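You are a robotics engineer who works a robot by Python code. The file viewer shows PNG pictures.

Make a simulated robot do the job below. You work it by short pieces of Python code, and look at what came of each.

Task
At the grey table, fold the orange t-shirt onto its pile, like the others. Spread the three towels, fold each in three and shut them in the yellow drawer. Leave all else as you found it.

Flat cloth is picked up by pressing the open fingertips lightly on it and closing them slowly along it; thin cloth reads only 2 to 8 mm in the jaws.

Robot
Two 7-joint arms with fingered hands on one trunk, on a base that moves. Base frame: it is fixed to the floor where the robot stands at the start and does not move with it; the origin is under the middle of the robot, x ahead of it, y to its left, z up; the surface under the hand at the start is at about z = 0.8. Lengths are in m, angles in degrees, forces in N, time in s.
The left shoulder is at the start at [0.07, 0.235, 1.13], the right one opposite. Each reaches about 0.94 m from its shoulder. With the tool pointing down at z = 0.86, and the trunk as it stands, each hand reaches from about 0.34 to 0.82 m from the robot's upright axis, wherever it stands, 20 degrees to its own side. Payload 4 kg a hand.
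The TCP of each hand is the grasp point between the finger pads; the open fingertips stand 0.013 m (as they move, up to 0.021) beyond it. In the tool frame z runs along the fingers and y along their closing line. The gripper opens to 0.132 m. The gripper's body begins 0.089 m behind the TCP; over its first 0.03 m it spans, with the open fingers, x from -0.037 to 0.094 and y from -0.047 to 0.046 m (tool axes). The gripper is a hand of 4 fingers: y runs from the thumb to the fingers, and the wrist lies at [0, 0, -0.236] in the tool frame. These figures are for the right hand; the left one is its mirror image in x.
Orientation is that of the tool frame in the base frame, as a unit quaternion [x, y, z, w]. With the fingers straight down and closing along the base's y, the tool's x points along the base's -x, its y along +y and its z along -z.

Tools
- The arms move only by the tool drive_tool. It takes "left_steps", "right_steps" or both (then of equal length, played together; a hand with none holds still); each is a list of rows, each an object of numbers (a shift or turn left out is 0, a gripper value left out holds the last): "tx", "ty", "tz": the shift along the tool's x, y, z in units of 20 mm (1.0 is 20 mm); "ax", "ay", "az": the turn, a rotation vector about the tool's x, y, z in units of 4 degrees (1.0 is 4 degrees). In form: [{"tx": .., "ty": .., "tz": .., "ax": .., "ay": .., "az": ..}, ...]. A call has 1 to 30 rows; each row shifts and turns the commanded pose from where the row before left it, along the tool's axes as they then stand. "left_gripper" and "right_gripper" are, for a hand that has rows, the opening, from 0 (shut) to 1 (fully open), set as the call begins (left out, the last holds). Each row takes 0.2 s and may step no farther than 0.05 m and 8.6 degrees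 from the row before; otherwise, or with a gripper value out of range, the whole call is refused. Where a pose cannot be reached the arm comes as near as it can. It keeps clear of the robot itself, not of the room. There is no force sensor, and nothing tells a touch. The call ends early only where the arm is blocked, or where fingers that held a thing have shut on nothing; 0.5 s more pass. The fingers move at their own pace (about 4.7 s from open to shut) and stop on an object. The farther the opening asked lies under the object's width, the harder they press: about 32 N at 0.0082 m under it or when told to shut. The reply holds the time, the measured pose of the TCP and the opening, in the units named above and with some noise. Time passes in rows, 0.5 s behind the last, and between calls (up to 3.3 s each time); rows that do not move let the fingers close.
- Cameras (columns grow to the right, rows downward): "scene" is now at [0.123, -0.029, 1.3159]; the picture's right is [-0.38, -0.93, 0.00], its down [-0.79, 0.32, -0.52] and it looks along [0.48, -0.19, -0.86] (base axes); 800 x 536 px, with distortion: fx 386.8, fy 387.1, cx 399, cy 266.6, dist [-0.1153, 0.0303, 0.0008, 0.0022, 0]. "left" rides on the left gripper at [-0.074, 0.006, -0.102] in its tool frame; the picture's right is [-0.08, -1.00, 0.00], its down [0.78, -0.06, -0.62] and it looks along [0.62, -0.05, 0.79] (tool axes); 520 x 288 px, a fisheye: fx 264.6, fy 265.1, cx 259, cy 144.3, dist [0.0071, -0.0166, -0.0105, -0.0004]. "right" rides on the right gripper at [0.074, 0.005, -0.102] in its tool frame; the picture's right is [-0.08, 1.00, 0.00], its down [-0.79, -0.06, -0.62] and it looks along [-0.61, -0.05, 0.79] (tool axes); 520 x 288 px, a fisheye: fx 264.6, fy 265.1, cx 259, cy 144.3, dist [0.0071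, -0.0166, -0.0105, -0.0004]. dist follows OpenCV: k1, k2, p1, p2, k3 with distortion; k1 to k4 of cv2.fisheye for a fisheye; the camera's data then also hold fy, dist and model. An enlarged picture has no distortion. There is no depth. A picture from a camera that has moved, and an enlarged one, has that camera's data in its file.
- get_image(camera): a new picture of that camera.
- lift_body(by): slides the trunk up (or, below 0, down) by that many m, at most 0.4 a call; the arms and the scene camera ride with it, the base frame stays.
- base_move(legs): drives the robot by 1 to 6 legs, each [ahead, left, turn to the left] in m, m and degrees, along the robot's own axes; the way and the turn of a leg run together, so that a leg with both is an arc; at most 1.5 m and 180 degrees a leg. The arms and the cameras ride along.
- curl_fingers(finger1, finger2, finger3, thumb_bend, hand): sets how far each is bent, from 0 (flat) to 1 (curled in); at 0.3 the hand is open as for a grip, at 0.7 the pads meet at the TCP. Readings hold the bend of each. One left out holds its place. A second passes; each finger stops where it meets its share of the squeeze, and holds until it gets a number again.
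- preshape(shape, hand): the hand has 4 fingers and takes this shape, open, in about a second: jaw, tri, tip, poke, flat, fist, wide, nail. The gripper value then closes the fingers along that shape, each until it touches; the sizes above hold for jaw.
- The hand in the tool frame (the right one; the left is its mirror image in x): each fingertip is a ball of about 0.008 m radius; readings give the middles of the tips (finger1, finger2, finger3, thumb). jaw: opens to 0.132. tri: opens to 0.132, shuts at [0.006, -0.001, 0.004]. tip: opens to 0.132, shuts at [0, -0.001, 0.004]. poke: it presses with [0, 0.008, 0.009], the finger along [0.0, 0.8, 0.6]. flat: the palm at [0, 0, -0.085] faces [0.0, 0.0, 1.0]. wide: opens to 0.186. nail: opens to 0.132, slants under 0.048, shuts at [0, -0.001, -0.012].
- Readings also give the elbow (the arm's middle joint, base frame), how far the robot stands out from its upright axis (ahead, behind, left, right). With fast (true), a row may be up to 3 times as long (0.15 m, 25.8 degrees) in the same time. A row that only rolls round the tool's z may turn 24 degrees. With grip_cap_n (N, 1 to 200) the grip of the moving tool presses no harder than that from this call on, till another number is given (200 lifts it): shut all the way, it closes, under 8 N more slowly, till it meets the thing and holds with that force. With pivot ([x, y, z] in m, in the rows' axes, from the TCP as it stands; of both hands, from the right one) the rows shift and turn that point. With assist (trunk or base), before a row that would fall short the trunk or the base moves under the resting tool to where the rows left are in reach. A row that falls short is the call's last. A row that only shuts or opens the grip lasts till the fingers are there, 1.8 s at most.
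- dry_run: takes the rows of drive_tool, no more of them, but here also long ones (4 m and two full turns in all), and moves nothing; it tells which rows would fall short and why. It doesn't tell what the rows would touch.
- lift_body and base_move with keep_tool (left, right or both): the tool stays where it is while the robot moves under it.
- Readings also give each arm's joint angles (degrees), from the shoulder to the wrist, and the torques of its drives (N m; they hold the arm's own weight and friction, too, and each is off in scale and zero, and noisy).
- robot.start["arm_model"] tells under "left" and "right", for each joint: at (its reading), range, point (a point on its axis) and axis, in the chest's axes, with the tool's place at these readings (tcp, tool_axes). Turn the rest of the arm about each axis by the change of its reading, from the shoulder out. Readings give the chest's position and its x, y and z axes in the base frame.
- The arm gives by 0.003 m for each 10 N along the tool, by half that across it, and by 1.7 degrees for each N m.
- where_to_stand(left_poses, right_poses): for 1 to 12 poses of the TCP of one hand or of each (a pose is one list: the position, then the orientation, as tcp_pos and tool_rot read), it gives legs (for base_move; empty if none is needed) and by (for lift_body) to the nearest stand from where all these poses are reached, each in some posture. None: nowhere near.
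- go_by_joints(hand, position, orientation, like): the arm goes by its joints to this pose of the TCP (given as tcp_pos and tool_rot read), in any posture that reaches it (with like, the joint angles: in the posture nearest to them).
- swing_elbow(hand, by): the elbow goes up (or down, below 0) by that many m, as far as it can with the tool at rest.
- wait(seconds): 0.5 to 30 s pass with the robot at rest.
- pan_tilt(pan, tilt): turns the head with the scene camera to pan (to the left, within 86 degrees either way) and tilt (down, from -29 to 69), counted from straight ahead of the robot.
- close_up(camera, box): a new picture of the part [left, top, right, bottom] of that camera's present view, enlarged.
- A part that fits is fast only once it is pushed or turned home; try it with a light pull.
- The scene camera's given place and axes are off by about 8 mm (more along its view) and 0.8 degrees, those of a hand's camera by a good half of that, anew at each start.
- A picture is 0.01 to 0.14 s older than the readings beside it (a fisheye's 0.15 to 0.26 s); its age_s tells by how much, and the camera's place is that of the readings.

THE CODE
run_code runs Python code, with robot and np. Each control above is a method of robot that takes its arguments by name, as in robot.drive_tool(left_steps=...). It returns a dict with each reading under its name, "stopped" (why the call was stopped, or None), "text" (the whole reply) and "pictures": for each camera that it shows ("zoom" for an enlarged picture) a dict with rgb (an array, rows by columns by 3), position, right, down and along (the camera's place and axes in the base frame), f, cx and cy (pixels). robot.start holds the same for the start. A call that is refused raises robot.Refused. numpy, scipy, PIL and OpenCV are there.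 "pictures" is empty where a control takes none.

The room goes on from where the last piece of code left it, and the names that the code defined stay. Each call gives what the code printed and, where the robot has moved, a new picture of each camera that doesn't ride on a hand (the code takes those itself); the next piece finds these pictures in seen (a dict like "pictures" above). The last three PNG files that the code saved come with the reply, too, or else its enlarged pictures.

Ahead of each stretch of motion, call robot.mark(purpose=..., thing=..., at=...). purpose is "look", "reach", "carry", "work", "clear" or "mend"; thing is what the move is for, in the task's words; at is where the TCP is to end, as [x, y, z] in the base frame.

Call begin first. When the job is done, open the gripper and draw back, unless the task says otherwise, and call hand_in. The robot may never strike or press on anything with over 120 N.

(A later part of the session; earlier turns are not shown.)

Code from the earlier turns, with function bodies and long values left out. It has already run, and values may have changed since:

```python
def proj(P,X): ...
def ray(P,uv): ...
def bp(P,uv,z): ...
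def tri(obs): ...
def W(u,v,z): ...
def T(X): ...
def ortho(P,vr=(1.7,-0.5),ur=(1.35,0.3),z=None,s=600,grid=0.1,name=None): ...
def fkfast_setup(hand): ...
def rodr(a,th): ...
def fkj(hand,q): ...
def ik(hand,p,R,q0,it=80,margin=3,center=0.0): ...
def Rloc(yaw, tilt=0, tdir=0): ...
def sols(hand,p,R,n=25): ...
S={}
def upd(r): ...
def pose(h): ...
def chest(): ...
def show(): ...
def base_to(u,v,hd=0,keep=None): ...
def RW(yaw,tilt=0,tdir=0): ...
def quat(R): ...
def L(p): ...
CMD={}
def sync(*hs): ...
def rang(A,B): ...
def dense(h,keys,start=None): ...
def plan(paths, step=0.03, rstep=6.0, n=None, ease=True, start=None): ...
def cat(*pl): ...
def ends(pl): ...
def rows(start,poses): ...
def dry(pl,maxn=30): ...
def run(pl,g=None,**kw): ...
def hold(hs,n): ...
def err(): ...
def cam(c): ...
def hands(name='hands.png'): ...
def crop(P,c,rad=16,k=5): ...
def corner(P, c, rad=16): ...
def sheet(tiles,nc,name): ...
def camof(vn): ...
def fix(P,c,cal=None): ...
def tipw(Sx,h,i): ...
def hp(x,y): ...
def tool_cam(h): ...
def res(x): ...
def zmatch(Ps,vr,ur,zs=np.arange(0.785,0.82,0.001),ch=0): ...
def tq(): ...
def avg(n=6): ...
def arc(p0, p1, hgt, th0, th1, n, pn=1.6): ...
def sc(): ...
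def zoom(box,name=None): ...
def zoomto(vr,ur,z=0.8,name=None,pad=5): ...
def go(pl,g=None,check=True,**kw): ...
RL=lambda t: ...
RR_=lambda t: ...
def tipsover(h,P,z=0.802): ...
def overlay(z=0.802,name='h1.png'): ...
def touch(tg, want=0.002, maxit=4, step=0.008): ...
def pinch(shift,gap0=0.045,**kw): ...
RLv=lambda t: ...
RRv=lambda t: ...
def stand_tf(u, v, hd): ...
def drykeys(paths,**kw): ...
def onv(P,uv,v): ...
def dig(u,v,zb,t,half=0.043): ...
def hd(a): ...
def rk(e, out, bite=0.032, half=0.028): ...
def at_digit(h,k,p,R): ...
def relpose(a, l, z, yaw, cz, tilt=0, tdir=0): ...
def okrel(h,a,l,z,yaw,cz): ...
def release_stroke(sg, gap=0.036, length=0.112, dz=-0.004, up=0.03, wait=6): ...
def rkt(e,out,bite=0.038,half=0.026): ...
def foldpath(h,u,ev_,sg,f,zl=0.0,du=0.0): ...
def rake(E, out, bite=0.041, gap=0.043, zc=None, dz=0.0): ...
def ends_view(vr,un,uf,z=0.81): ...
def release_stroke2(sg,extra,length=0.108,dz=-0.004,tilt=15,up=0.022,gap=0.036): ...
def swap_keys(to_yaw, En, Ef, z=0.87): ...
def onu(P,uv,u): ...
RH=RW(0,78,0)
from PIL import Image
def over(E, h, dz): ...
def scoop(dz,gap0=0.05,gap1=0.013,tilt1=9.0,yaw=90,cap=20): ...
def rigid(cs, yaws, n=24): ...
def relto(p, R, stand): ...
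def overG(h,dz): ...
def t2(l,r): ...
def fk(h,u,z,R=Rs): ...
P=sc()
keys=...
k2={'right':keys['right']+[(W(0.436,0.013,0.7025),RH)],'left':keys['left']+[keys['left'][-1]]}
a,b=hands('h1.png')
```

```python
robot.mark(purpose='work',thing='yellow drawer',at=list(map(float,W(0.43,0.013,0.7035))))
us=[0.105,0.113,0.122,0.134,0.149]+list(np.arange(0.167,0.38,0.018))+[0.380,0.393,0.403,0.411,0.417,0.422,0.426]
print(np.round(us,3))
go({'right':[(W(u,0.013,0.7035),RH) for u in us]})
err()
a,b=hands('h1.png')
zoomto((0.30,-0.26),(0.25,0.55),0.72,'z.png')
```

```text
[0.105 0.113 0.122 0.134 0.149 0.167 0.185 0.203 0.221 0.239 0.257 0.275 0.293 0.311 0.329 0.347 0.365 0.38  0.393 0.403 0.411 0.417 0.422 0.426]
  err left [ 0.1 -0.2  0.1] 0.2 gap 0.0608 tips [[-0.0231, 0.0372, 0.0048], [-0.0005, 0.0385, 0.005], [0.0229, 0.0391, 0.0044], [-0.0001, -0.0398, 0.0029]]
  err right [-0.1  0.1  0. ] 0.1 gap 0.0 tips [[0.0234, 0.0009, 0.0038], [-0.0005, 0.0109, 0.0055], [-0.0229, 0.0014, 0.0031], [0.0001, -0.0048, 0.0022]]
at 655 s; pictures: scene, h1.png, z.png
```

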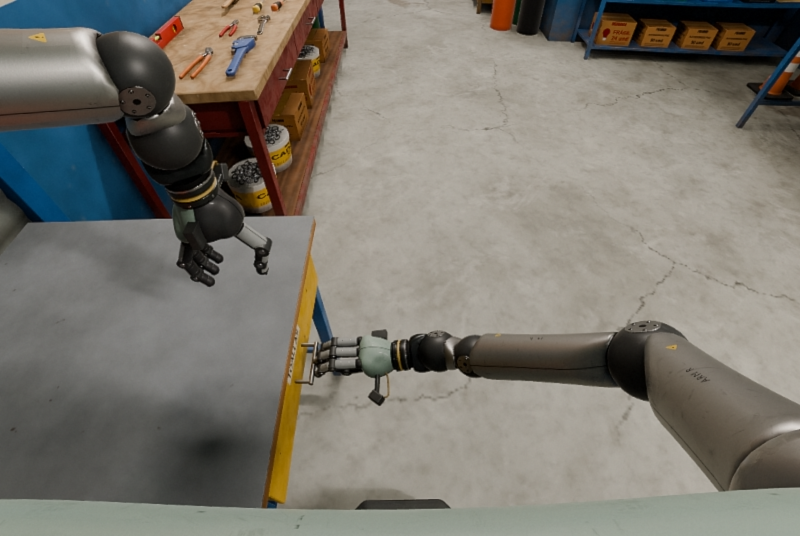

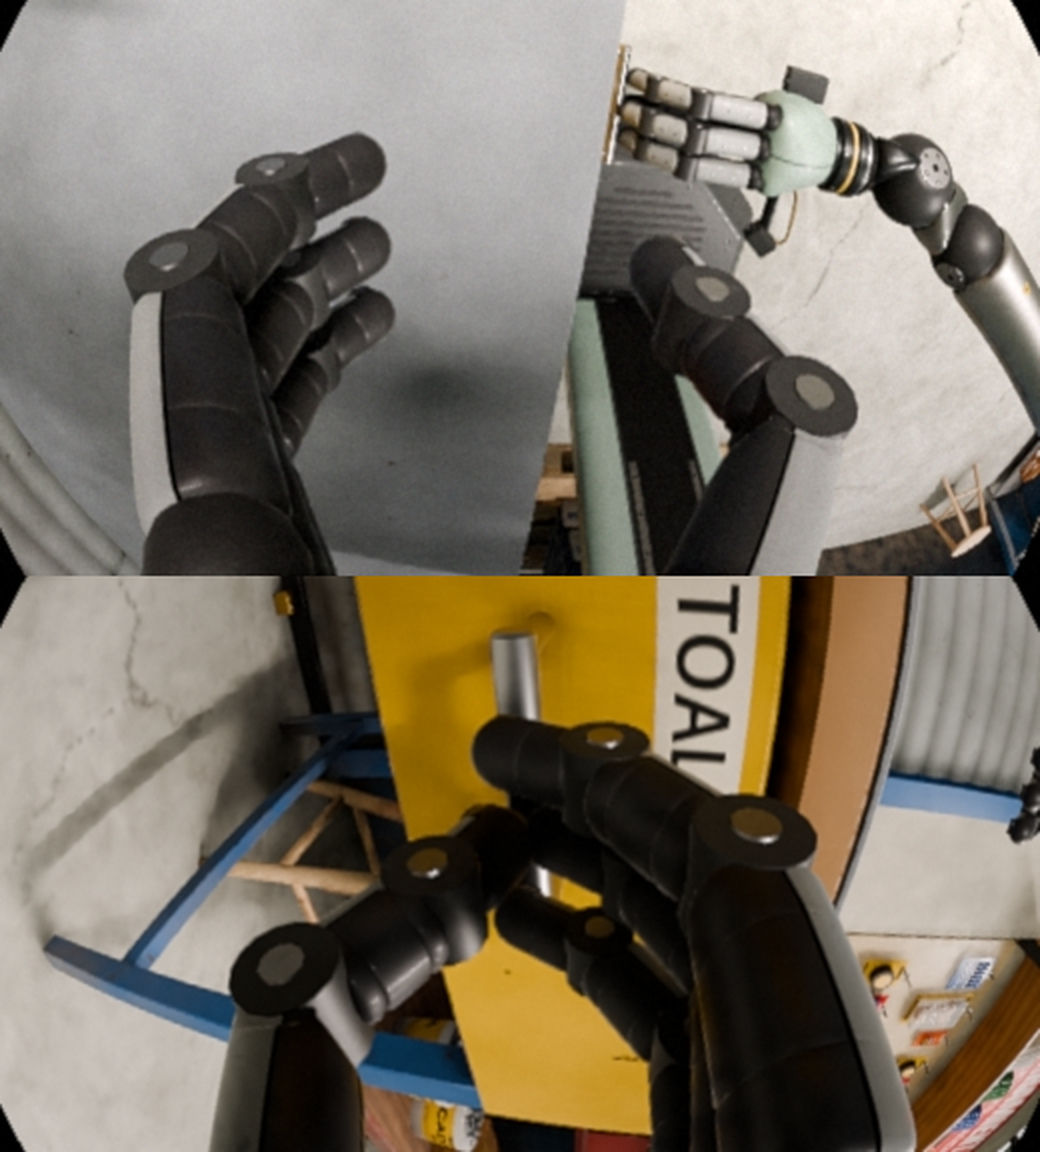

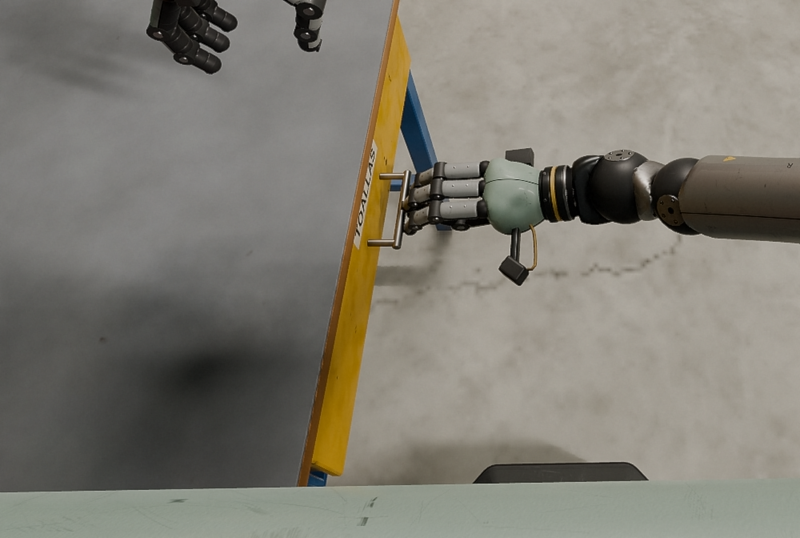

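```python
for u in (0.4325,0.436,0.439):
    go({'right':[(W(u,0.013,0.7035),RH)]},check=False)
    e=T(pose('right')[0]-CMD['right'][0]); print(u,(e*1000).round(1),S['right_fingertips'],S['right_joint torques'])
    if e[0]<-0.0013: break
a,b=hands('h1.png')
z=zoomto((0.12,-0.10),(0.38,0.52),0.72,'z.png')
P=sc()
```

```text
0.4325 [-2.6 -0.1  0.9] [[0.0237, 0.0, 0.0038], [-0.0005, 0.0109, 0.0055], [-0.0231, 0.0003, 0.0031], [0.0001, -0.0048, 0.0022]] [15.47, -5.97, 5.52, 4.64, 1.76, 0.45, 0.17]
at 656 s; pictures: scene, h1.png, z.png
```

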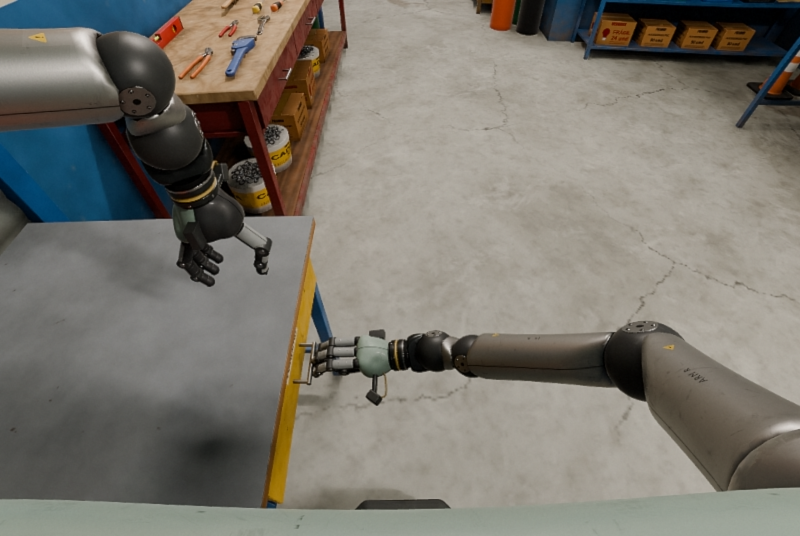

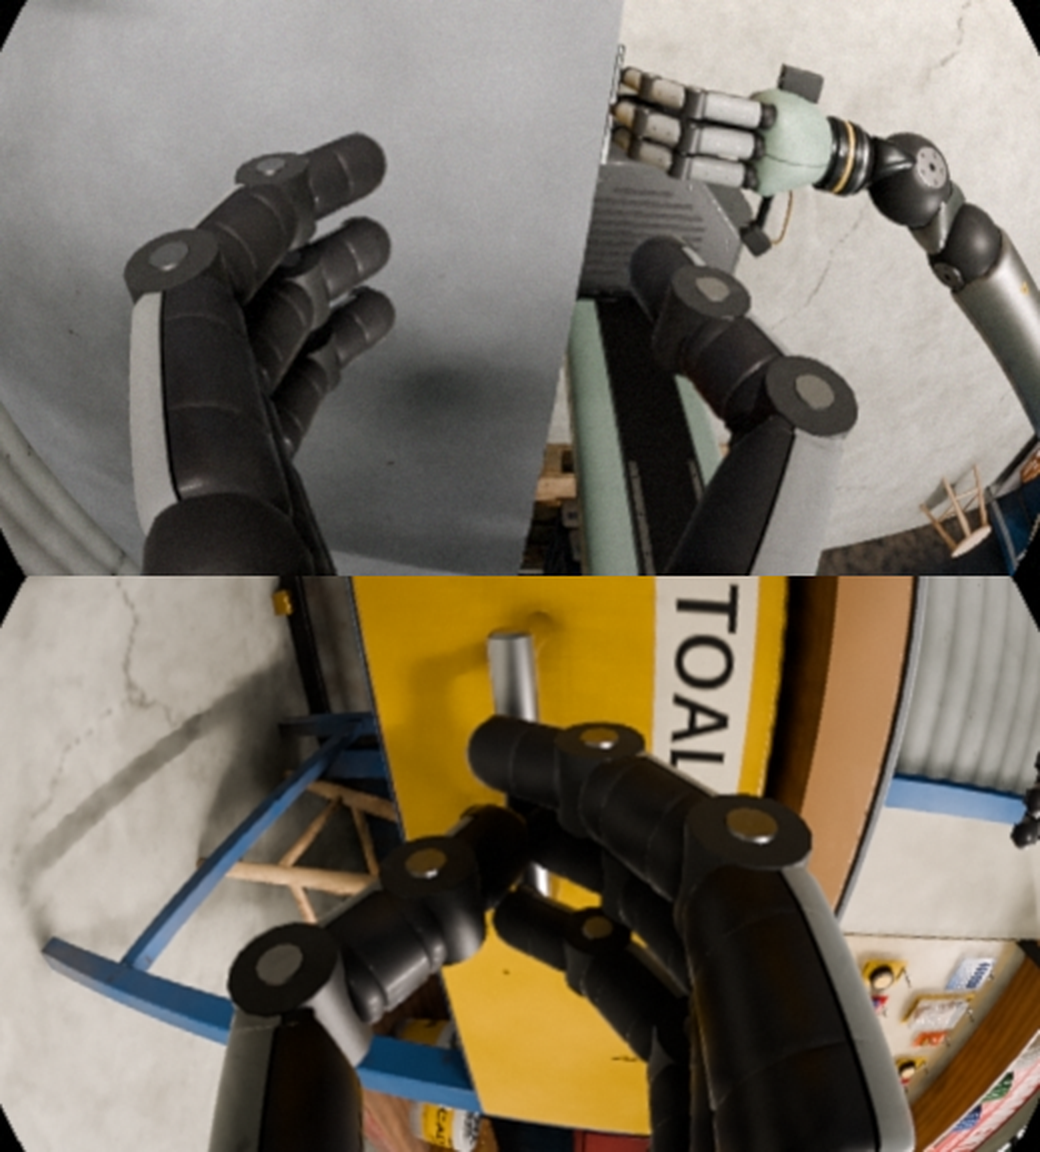

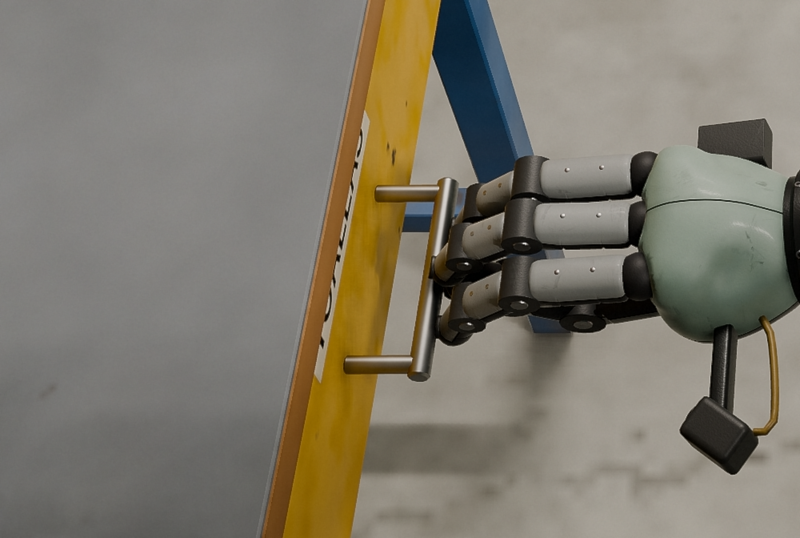

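```python
robot.mark(purpose='clear',thing='yellow drawer',at=list(map(float,W(0.24,0.02,0.82))))
p1=plan({'right':[(W(0.418,0.013,0.7035),RH),(W(0.40,0.013,0.705),RH)]},n=2,ease=False)
go(p1,check=False)
pl=plan({'right':[(W(0.32,0.015,0.735),RW(0,70,0)),(W(0.22,0.02,0.83),RW(0,45,0))],'left':[(W(0.51,-0.015,0.975),RW(0)),(W(0.50,-0.01,1.0),RW(0))]},step=0.02)
go(pl,g={'right':0.132,'left':0.132})
show()
a,b=hands('h1.png')
z=zoomto((0.30,-0.26),(0.30,0.55),0.72,'z.png')
```

```text
t 660.4 base uv [0.2618 0.4675] hd -89.1 chest z 1.2183 out [0.58, 0.29, 0.53, 0.57]
  left [ 0.4997 -0.0102  1.0008] y [ 1. -0.  0.] z [ 0.  0. -1.] gap 0.1321 q [127.2, 42.3, -121.7, 115.4, -73.9, 21.8, -112.3] elb [0.72 0.18 1.37]
  right [0.2198 0.0199 0.8295] y [ 0.71 -0.    0.71] z [ 0.71 -0.   -0.71] gap 0.1321 q [83.3, 51.4, -113.3, 114.4, -26.1, 7.9, 58.8] elb [-0.22  0.16  1.18]
at 660 s; pictures: scene, h1.png, z.png
```

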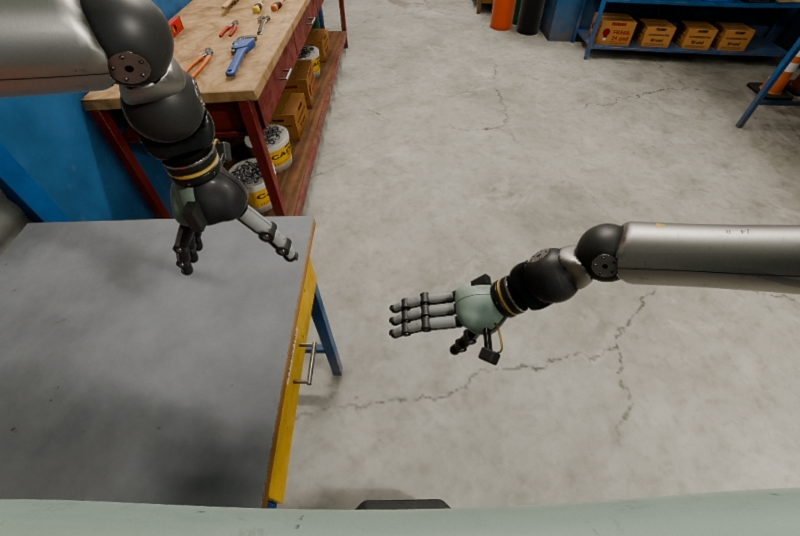

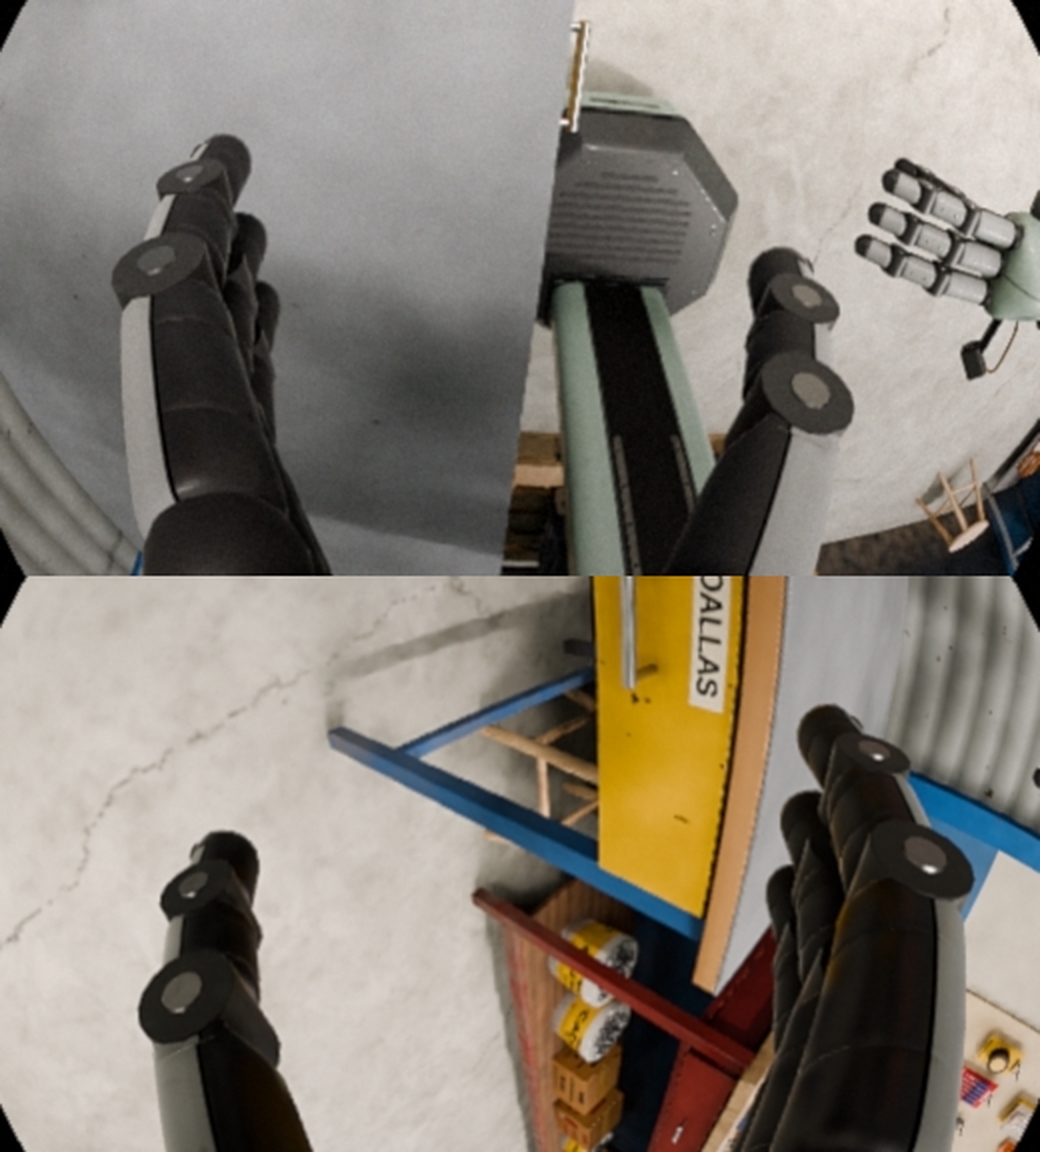

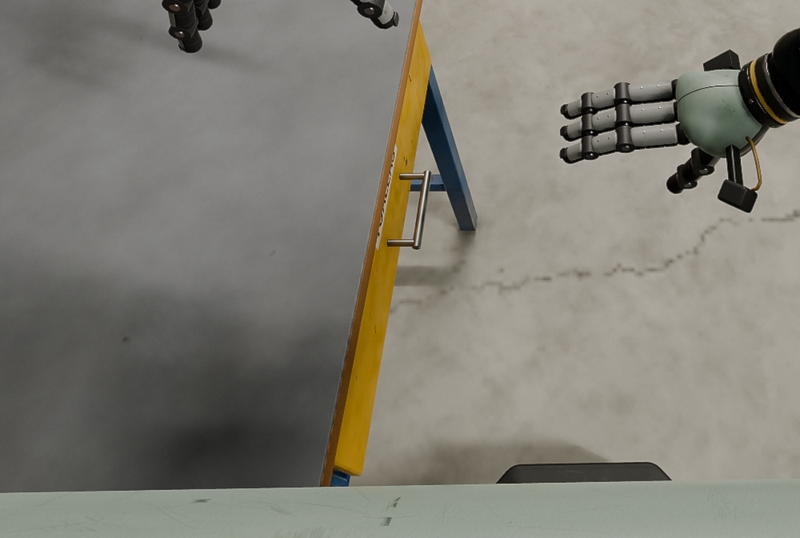

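Request:
hand_in()

```text
Handed in.
```

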